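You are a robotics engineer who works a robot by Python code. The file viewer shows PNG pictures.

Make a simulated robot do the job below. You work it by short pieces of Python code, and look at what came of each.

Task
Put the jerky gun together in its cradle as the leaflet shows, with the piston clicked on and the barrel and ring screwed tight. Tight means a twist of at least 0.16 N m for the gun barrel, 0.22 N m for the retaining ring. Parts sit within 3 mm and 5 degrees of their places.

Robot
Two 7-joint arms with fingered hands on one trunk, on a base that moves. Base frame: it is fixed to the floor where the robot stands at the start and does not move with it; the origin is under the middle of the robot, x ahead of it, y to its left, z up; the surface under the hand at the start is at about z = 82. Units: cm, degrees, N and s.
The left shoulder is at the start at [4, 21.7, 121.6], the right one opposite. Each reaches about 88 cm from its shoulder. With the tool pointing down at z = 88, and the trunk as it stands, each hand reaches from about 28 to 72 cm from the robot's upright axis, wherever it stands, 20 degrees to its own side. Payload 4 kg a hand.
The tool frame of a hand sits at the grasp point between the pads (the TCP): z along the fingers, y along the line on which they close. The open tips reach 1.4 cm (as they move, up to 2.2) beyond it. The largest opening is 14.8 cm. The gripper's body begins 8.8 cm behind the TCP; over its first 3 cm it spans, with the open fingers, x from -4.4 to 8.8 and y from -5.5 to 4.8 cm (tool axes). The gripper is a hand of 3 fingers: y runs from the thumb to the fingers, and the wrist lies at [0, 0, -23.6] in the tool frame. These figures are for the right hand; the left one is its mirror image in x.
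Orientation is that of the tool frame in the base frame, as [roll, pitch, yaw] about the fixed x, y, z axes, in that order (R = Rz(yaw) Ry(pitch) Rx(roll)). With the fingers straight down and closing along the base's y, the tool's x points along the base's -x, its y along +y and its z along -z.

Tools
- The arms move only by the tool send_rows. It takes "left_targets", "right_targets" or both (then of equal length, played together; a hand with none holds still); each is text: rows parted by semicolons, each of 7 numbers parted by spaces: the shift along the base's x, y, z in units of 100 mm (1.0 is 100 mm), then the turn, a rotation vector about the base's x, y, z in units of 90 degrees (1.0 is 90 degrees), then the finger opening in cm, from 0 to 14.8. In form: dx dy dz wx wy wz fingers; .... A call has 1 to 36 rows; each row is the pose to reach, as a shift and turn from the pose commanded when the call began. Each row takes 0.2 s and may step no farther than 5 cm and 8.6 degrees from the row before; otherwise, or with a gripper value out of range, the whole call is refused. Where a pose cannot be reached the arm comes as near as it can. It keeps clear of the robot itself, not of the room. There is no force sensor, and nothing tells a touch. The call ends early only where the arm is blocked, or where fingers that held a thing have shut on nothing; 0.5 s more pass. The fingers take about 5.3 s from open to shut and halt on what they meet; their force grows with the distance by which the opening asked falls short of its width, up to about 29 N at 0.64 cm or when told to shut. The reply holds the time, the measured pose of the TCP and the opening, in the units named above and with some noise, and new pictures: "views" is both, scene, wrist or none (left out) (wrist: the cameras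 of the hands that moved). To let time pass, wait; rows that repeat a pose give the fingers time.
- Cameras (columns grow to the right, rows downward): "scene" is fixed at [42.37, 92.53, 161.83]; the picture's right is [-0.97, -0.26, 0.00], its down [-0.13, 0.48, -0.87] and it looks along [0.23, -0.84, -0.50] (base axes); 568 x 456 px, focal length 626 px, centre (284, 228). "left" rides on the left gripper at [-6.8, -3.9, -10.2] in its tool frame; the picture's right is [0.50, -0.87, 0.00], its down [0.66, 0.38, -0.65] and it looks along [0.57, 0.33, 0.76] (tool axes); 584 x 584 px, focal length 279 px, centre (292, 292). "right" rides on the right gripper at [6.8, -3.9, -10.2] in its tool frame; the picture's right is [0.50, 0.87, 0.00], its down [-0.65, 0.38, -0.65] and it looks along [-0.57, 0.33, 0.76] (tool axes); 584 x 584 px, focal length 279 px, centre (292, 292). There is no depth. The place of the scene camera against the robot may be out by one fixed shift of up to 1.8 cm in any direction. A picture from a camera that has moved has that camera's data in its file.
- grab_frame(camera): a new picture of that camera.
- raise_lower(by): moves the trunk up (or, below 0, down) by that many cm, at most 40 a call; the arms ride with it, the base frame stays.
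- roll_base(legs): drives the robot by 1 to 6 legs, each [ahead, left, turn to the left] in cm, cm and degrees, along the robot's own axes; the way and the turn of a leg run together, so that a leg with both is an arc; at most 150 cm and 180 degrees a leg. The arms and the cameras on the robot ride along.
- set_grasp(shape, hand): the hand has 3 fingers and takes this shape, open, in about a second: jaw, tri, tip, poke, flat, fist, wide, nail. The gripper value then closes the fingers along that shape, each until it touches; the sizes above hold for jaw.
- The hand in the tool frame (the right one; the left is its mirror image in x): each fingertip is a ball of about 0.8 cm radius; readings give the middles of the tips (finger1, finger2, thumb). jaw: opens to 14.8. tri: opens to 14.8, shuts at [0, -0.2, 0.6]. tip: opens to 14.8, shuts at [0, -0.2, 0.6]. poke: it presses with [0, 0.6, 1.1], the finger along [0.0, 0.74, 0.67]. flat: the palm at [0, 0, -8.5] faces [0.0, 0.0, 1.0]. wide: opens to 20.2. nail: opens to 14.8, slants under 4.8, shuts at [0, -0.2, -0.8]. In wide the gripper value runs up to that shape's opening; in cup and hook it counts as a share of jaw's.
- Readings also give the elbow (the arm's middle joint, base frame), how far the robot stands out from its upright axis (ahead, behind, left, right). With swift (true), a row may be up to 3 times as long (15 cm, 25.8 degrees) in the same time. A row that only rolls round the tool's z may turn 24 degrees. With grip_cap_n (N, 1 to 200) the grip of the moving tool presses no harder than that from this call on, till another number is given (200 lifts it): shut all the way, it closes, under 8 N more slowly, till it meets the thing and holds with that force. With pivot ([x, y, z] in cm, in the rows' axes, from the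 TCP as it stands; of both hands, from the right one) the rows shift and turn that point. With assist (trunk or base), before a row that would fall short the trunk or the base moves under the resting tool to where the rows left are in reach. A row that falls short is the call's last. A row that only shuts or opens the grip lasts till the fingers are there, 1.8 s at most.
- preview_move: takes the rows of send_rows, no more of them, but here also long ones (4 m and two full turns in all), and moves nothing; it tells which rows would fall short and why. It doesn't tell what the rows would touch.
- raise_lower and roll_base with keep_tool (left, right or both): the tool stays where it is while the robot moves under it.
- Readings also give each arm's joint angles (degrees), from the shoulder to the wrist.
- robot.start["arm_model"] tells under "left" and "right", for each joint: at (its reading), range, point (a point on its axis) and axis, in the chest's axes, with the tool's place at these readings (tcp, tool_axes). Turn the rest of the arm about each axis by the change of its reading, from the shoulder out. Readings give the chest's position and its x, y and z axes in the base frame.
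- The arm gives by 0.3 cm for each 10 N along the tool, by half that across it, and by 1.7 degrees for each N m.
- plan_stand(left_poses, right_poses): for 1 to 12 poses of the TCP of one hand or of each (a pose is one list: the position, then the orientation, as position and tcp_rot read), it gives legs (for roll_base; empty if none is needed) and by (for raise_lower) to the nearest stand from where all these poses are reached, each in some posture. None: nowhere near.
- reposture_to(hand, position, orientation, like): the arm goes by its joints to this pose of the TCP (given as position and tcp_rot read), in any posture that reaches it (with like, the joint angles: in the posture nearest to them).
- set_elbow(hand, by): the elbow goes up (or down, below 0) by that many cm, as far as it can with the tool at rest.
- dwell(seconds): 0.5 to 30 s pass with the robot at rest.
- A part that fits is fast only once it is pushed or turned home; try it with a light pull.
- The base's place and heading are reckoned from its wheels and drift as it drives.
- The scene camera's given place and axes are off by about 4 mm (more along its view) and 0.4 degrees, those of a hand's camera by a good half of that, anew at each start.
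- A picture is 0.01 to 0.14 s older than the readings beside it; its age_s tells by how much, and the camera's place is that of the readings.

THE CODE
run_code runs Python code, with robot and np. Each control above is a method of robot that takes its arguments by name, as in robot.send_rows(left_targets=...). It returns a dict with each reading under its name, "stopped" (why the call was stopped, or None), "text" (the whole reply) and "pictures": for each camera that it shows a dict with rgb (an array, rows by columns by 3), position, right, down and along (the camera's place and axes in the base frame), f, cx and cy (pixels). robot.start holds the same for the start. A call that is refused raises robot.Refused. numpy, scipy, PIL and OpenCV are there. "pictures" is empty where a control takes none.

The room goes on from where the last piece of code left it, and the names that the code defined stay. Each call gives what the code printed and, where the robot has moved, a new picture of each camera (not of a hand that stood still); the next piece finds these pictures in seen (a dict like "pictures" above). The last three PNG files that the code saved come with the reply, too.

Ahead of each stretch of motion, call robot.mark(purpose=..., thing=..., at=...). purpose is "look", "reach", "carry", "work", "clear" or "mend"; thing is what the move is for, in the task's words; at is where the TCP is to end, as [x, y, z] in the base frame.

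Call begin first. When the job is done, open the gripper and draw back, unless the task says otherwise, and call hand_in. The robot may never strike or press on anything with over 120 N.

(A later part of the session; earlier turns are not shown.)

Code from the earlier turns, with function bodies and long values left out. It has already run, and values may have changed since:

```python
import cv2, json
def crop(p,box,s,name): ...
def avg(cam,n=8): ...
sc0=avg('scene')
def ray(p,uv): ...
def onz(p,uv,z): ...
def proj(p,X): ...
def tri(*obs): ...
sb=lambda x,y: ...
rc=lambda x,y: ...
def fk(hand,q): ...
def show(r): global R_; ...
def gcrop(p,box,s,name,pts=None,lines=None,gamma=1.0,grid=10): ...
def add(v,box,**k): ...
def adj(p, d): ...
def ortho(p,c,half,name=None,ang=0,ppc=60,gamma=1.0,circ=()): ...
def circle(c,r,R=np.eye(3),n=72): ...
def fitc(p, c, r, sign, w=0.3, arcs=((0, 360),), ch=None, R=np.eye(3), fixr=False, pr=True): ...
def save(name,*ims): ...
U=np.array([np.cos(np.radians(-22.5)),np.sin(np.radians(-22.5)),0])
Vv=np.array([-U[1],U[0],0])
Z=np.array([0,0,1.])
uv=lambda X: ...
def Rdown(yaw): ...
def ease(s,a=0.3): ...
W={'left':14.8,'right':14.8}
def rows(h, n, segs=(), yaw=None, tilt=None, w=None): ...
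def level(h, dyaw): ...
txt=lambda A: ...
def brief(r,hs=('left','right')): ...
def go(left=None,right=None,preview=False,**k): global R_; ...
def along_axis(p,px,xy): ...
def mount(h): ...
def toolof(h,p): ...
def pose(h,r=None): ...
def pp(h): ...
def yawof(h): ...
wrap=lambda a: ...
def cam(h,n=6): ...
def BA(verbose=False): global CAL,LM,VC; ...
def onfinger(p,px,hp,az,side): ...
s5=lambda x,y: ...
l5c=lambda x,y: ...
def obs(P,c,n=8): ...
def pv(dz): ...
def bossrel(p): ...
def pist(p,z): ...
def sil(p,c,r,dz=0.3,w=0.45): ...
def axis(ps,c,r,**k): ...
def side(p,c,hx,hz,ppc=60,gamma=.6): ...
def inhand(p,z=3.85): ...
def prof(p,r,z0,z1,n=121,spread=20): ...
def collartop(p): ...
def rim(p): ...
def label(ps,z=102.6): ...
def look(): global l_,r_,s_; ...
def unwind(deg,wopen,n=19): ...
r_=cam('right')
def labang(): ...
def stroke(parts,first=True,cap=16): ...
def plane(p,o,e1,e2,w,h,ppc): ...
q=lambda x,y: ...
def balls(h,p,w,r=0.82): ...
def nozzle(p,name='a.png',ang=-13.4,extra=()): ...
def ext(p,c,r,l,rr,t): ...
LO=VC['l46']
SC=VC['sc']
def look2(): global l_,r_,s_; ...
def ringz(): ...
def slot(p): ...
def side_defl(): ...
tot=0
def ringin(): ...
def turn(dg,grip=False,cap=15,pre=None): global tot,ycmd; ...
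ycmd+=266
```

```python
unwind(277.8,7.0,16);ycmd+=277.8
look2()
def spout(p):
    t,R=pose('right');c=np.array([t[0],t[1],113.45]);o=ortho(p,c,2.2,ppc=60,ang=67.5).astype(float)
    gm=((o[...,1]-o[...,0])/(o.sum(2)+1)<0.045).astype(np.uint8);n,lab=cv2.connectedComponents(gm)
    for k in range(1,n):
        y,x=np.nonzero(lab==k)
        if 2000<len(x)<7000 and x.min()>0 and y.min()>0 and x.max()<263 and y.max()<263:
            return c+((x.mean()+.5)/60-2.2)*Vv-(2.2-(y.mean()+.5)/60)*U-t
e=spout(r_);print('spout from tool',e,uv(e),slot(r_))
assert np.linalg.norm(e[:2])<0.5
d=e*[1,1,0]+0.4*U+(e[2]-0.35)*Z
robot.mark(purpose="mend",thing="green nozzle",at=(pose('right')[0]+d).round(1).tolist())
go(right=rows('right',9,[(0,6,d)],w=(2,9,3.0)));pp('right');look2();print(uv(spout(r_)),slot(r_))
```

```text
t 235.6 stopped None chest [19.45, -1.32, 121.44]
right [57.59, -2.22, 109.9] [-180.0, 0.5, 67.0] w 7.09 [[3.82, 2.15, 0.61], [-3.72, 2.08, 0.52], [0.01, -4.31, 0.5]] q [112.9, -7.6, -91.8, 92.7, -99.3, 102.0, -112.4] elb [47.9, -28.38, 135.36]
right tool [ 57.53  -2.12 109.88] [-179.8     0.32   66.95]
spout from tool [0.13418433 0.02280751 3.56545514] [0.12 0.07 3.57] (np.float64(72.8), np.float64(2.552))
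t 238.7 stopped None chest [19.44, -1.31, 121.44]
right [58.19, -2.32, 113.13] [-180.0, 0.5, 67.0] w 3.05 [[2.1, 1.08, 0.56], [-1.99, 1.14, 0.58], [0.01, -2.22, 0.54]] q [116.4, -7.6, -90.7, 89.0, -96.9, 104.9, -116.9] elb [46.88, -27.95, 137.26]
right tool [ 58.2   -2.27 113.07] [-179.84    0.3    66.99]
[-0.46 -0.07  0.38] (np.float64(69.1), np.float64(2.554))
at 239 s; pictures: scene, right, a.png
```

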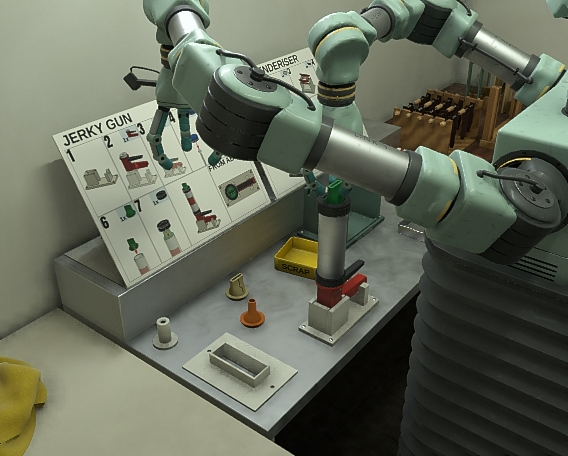

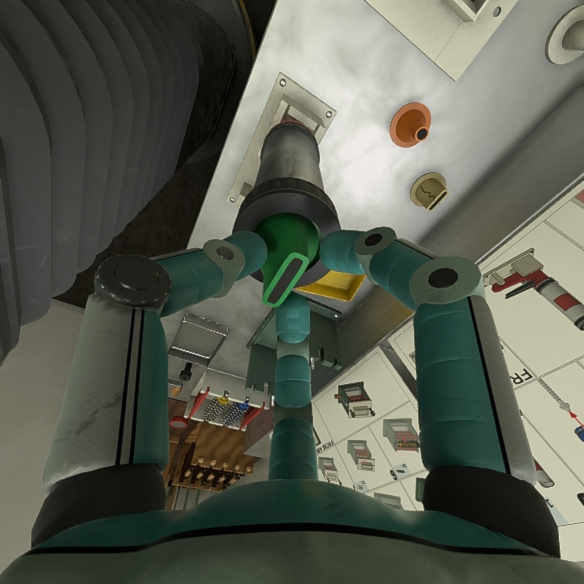

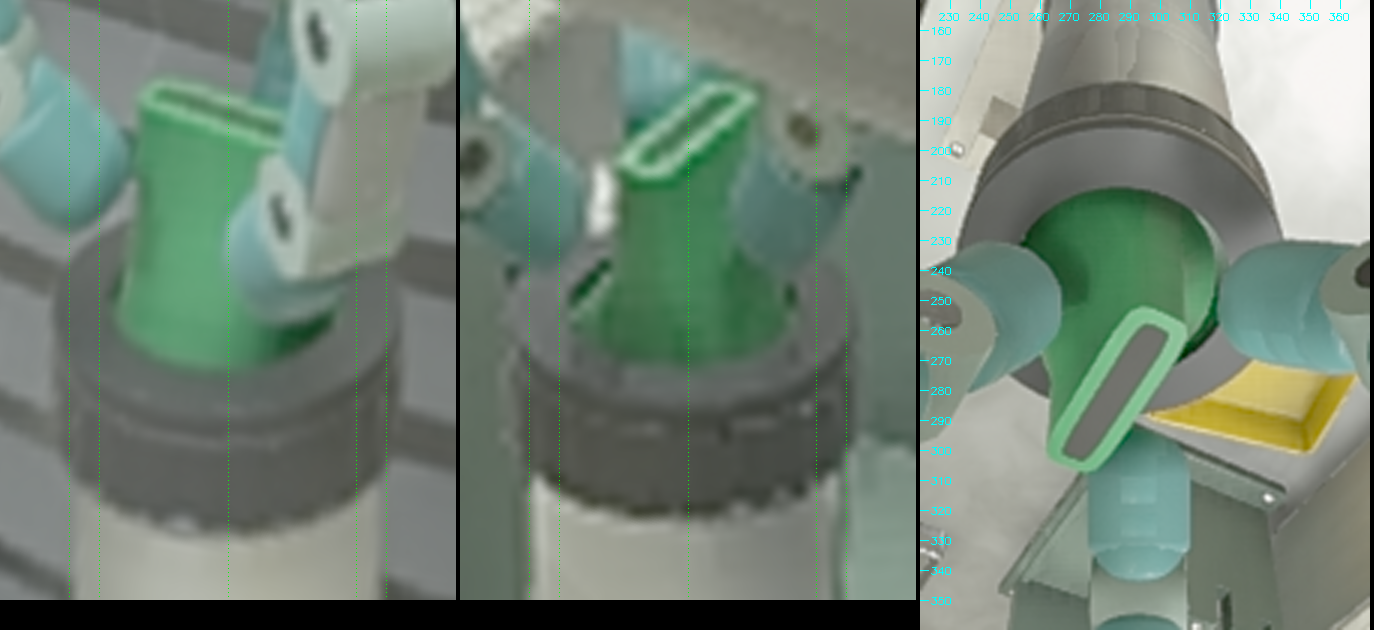

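```python
t,R=pose('right');c=t+spout(r_)
save('a.png',ortho(r_,c,2.5,ppc=90,ang=67.5,gamma=.6),ortho(s_,[57.72,-2.2,113.45],2.5,ppc=90,ang=67.5,gamma=.6))
ortho(r_,[56.2,-6.1,82.95],(10,6),'b.png',ppc=55,ang=67.5,gamma=.7)
```

```text
at 239 s; pictures: a.png, b.png
```

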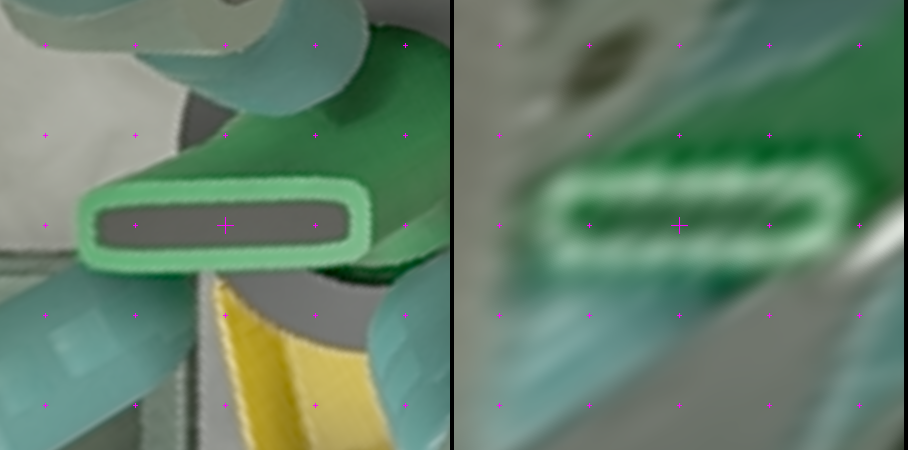

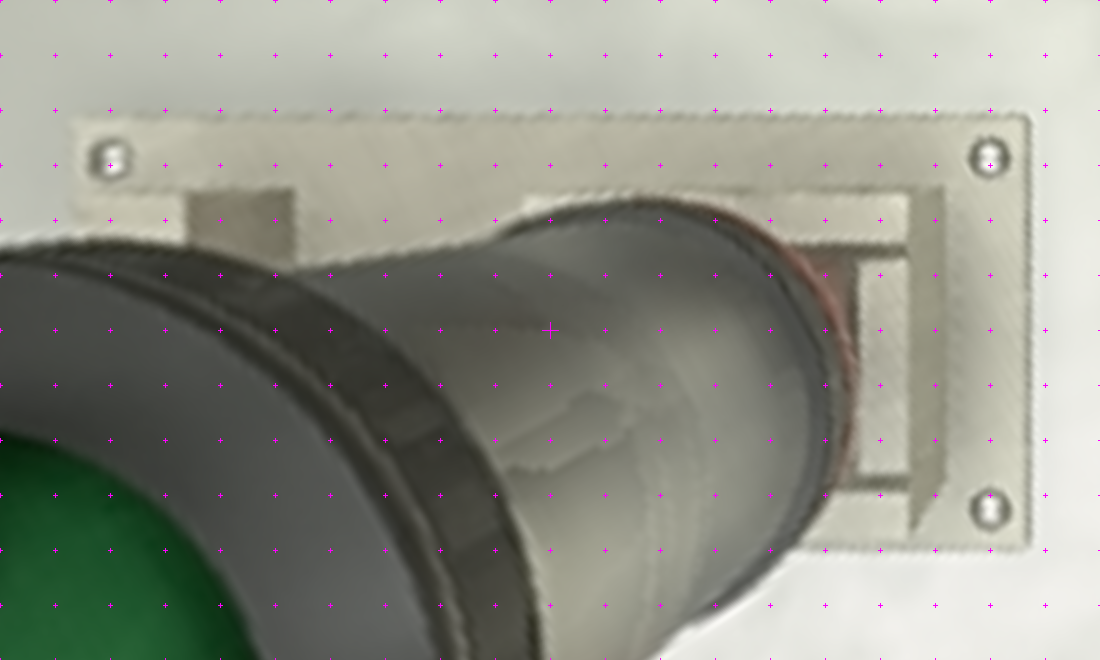

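```python
robot.mark(purpose="work",thing="retaining ring",at=[57.6,-2.2,109.8])
A=rows('right',11,[(2,7,-d*[1,1,0]+np.array([0.05,0,0])),(5,11,(-d[2]+0.1)*Z)],w=(0,7,7.1))
go(right=A);pp('right');look2();print(uv(spout(r_)),slot(r_),ringz())
```

```text
t 242.1 stopped None chest [19.45, -1.32, 121.44]
right [57.59, -2.25, 110.03] [-180.0, 0.5, 67.0] w 7.02 [[3.75, 2.17, 0.6], [-3.61, 2.2, 0.57], [-0.01, -4.31, 0.6]] q [113.2, -7.4, -92.0, 92.9, -98.8, 101.7, -112.4] elb [47.51, -28.51, 135.47]
right tool [ 57.45  -2.24 110.01] [-179.83    0.36   66.97]
[0.07 0.13 3.44] (np.float64(69.1), np.float64(2.594)) [110.57   2.86 110.44   3.65]
at 242 s; pictures: scene, right, a.png
```

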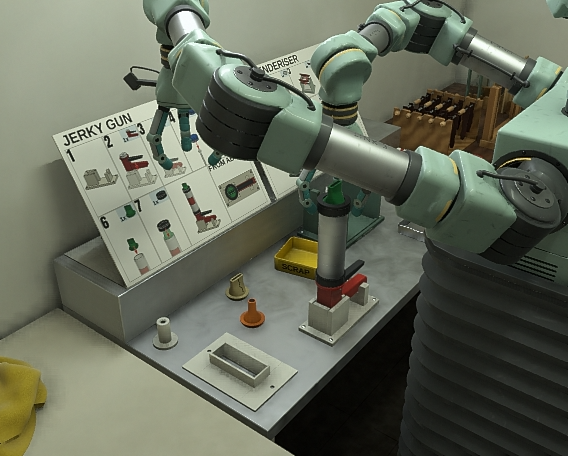

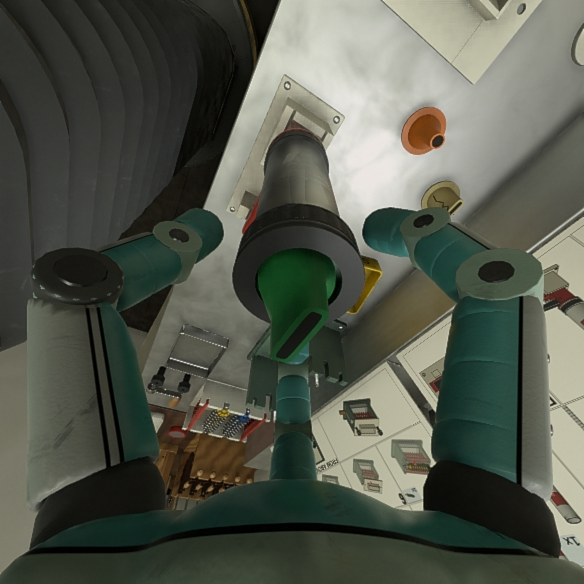

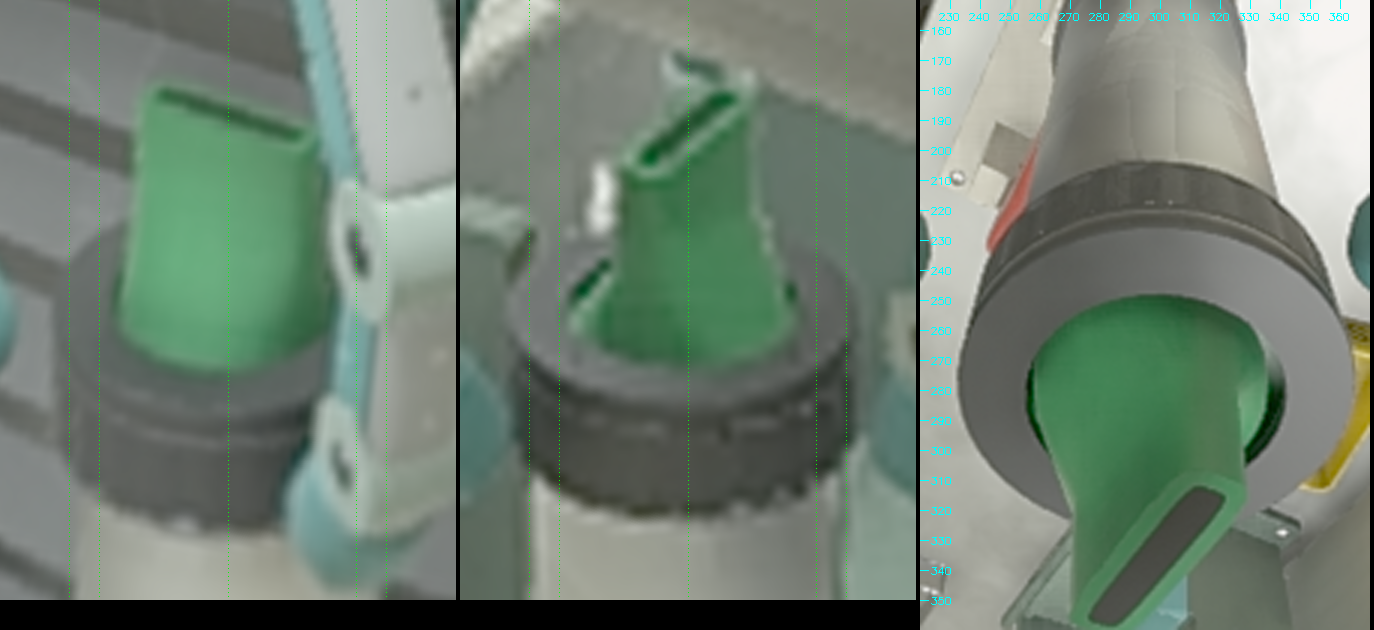

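```python
hist=[]
done=turn(175,True,cap=16,pre=np.array([0.12,0.08,-0.05]));hist.append(r_)
for dg in[35,35,35]:
    if done or abs(slot(r_)[0]-67.5)>4: break
    done=turn(dg,cap=16);hist.append(r_)
save('b.png',*[gcrop(p,(235,195,355,260),6,None,gamma=.45) for p in hist[-2:]])
```

```text
t 248.1 stopped None chest [19.48, -1.33, 121.44]
right [57.64, -1.92, 109.64] [-179.8, 0.1, -107.8] w 5.6 [[3.04, 1.68, 0.52], [-2.9, 1.56, 0.51], [0.0, -3.46, 0.55]] q [103.9, -8.1, -82.3, 93.0, -115.3, 116.5, 58.7] elb [49.61, -28.71, 130.6]
total 1065 wrist lag -0.05 fingers [-0.07, 0.1, 0.0] ring [110.46   3.02 111.5    2.44] slot (np.float64(68.5), np.float64(2.559))
t 250.3 stopped None chest [19.5, -1.3, 121.49]
right [57.75, -2.11, 109.67] [-179.8, 0.0, -142.3] w 5.62 [[3.05, 1.57, 0.5], [-2.89, 1.73, 0.5], [0.0, -3.46, 0.55]] q [100.8, -8.3, -78.9, 93.1, -121.6, 122.6, 90.6] elb [49.91, -28.54, 128.82]
total 1100 wrist lag 0.42 fingers [-0.17, -0.05, 0.0] ring [110.58   2.92 110.35   3.71] slot (np.float64(68.4), np.float64(2.581))
t 251.9 stopped None chest [19.49, -1.33, 121.49]
right [57.65, -2.06, 109.73] [-179.9, 0.2, -175.7] w 5.53 [[3.04, 1.12, 0.51], [-2.66, 2.17, 0.5], [0.05, -3.46, 0.54]] q [98.2, -9.0, -76.1, 93.3, -126.9, 127.6, 121.9] elb [50.17, -28.09, 127.32]
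total 1135 wrist lag 1.99 fingers [-0.55, -0.55, 0.05] ring [110.49   3.01 110.28   3.72] slot (np.float64(67.9), np.float64(2.564))
at 252 s; pictures: scene, right, a.png, b.png
```

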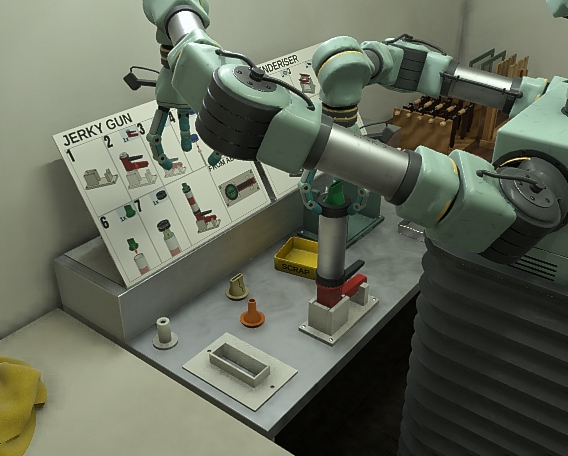

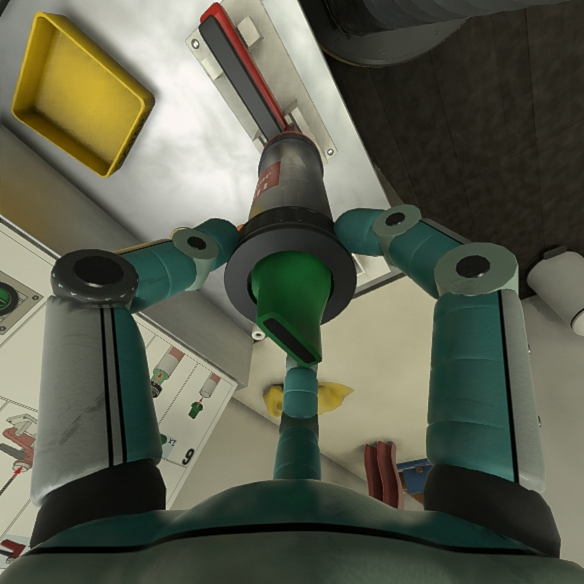

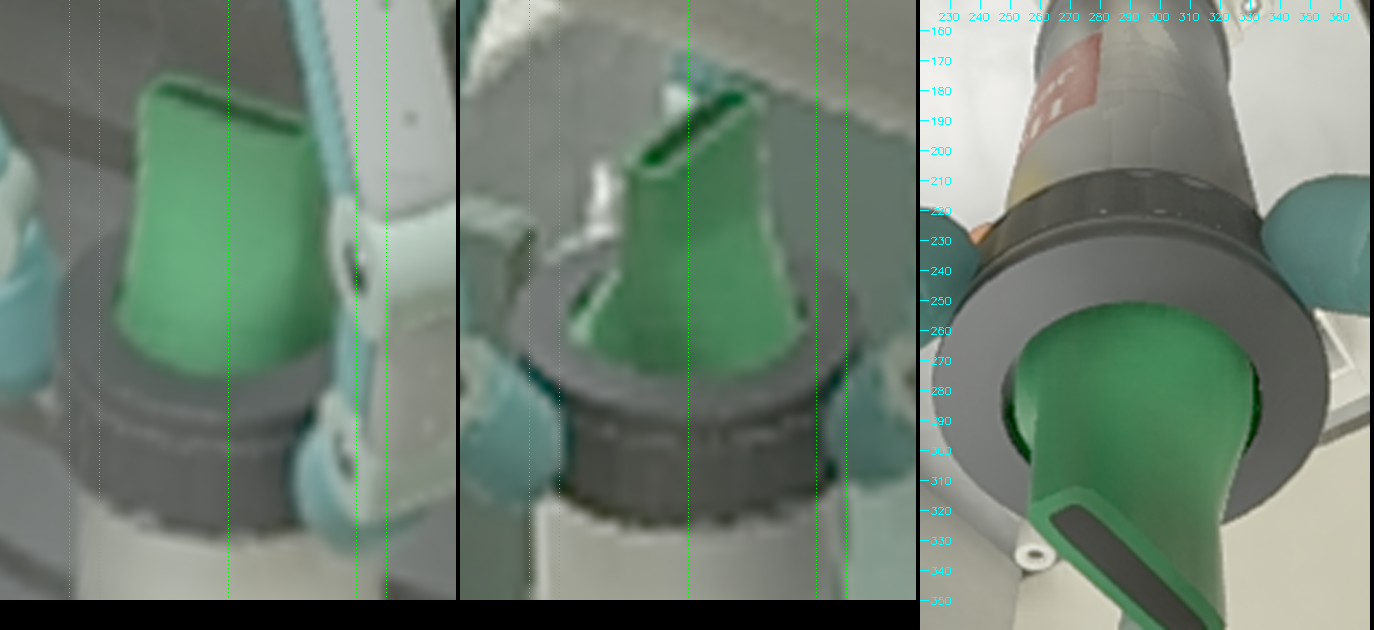

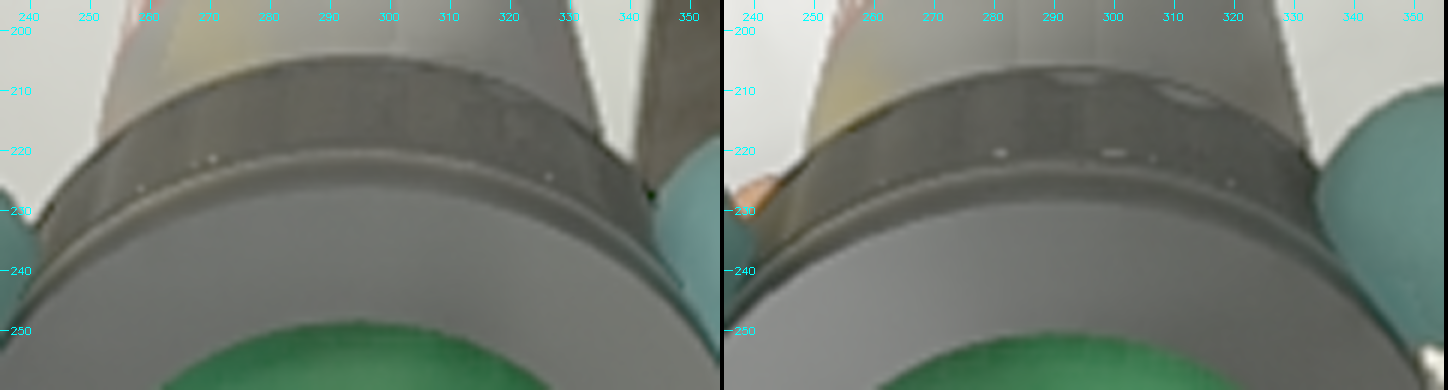

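```python
robot.mark(purpose="clear",thing="retaining ring",at=[49,-25,118])
go(right=rows('right',1,w=(0,1,8.0)));pp('right');look2();print(uv(spout(r_)),slot(r_),ringz())
rF=r_
n=17
A=rows('right',n,[(0,8,8.5*Z),(6,n,np.array([-8.6,-22.8,0]))],w=(0,n,12))
go(right=A);pp('right')
lF=obs(LO,'left');sF=obs(SC,'scene');r50=cam('right')
PC=np.mean([LM[n] for n in['tFL','tFR','tNL','tNR']],0);print('pocket',PC)
for z,r,dz in[(93.3,2.8,.1),(98,2.47,.5),(106.5,2.47,.5),(109.3,2.9,.3)]: axis([lF,sF],[PC[0],PC[1],z],r,dz=dz)
save('a.png',*[side(p,[PC[0],PC[1],99],5,17,34,gamma=.7) for p in[lF,sF]],gcrop(sF,(290,170,390,355),6,None,gamma=.7))
save('b.png',ortho(rF,PC*[1,1,0]-5*Vv+87.7*Z,(8,4),ppc=70,ang=67.5,gamma=.7))
save('c.png',gcrop(sc0,(130,160,460,420),2,None,grid=0),gcrop(sF,(130,160,460,420),2,None,grid=0))
```

```text
t 253.9 stopped None chest [19.46, -1.32, 121.49]
right [57.69, -2.11, 109.72] [-180.0, 0.0, -177.7] w 7.97 [[4.15, 2.38, 0.62], [-4.09, 2.4, 0.52], [-0.03, -4.73, 0.64]] q [98.0, -9.0, -76.0, 93.1, -127.2, 127.9, 123.5] elb [50.13, -28.3, 127.15]
right tool [ 57.77  -2.24 109.79] [-180.      0.01 -177.72]
[ 0.16 -0.06  3.66] (np.float64(68.5), np.float64(2.605)) [110.38   3.04 110.27   3.11]
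t 258.3 stopped None chest [19.36, -1.41, 121.54]
right [49.33, -25.12, 118.21] [-180.0, 0.0, -177.7] w 11.89 [[5.86, 3.45, 0.57], [-5.9, 3.42, 0.65], [0.04, -6.81, 0.63]] q [107.1, 28.3, -70.2, 115.5, -115.5, 137.1, 107.2] elb [37.92, -48.52, 132.34]
right tool [ 49.29 -25.24 118.17] [-179.99    0.03 -177.74]
pocket [57.77196155 -2.26150614 88.86510196]
  axis [57.84 -2.26 93.3 ] radii [np.float64(2.77), np.float64(3.12)]
  axis [57.84 -2.36 98.  ] radii [np.float64(2.36), np.float64(2.53)]
  axis [ 57.71  -2.17 106.5 ] radii [np.float64(2.51), np.float64(2.65)]
  axis [ 57.83  -2.14 109.3 ] radii [np.float64(2.9), np.float64(2.84)]
at 258 s; pictures: scene, right, a.png, b.png, c.png
```

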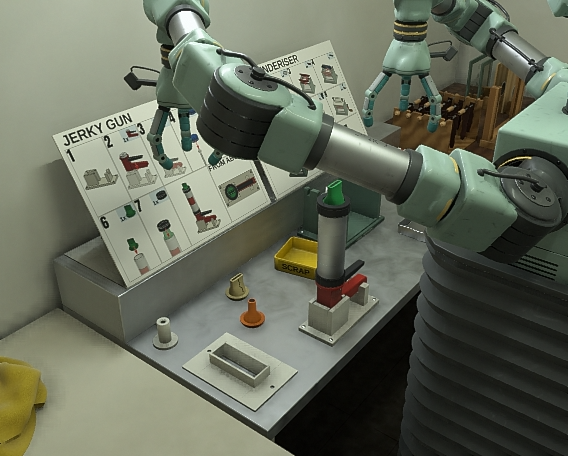

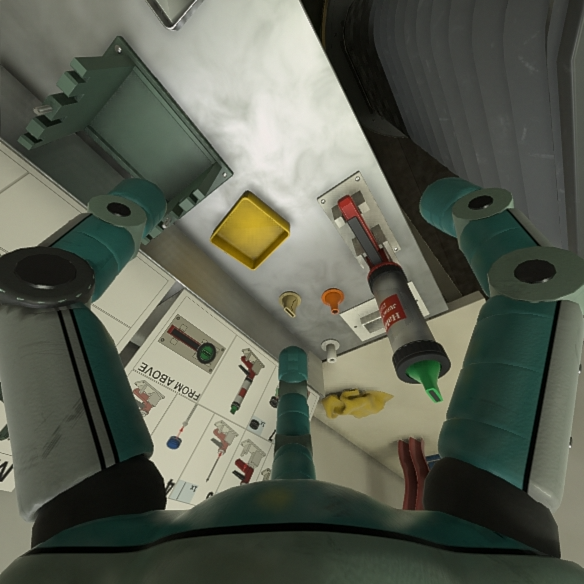

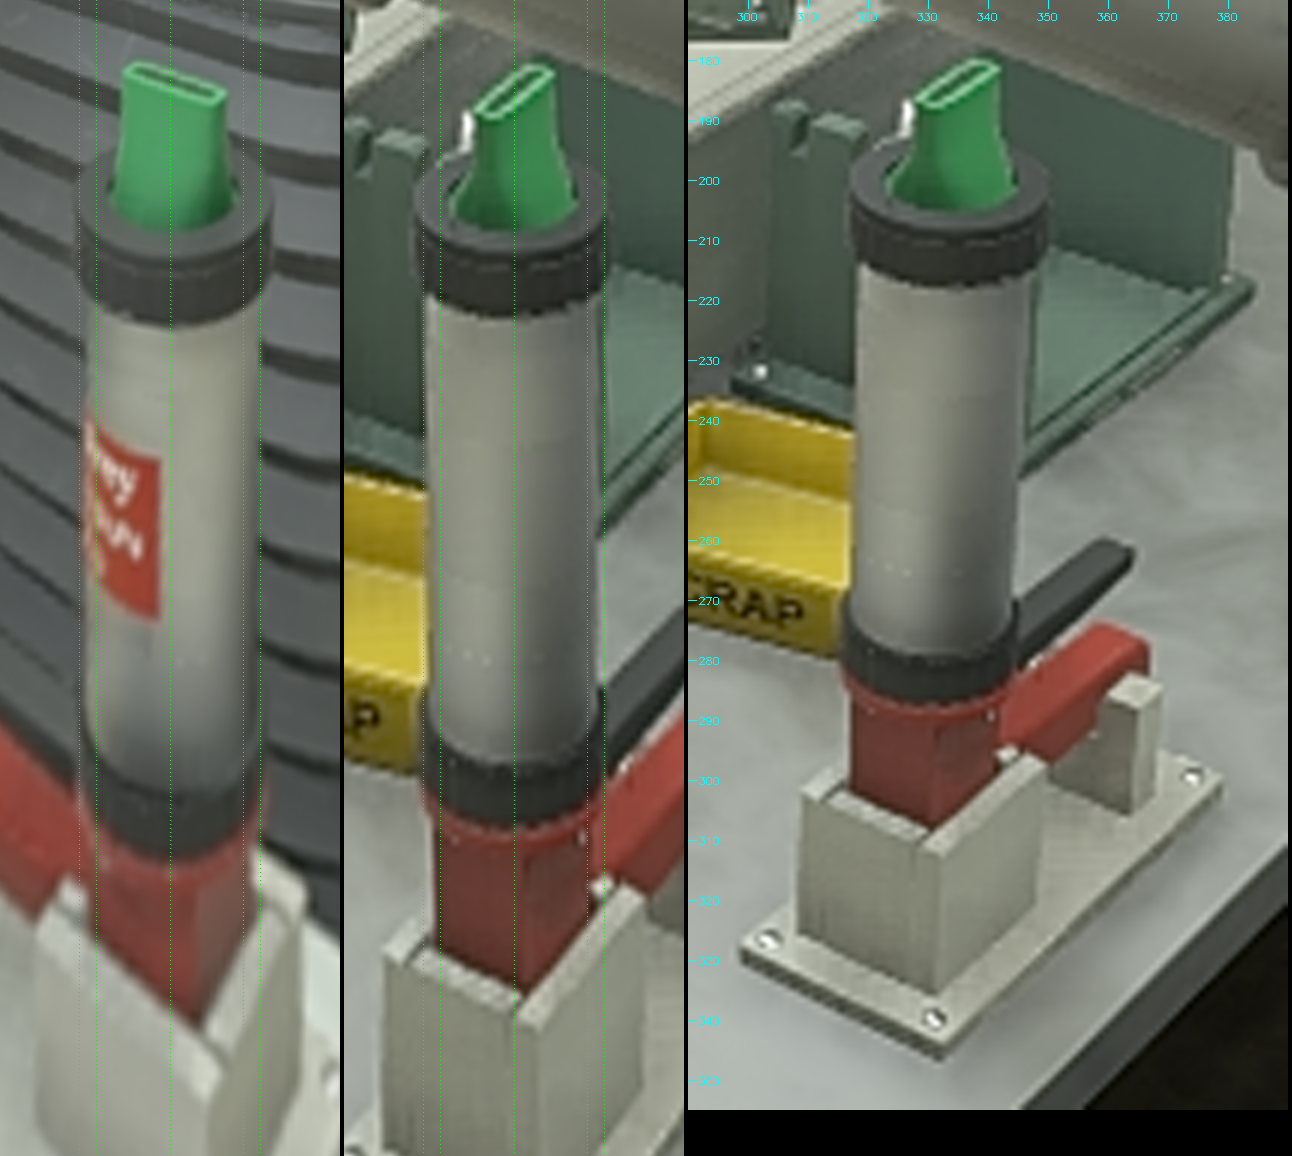

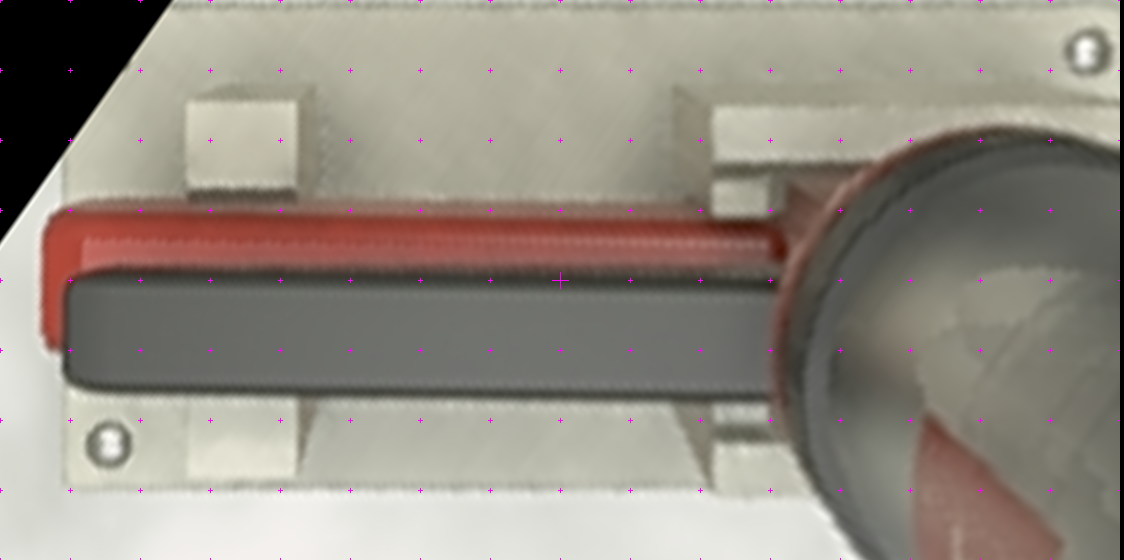

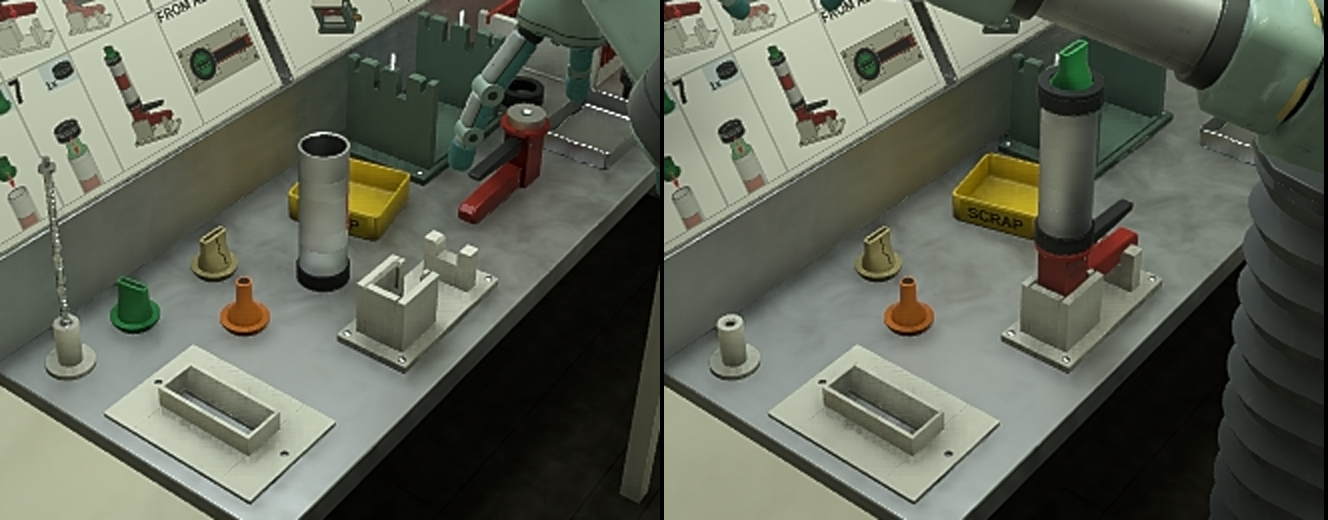

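Request:
hand_in()

```text
Handed in.
```

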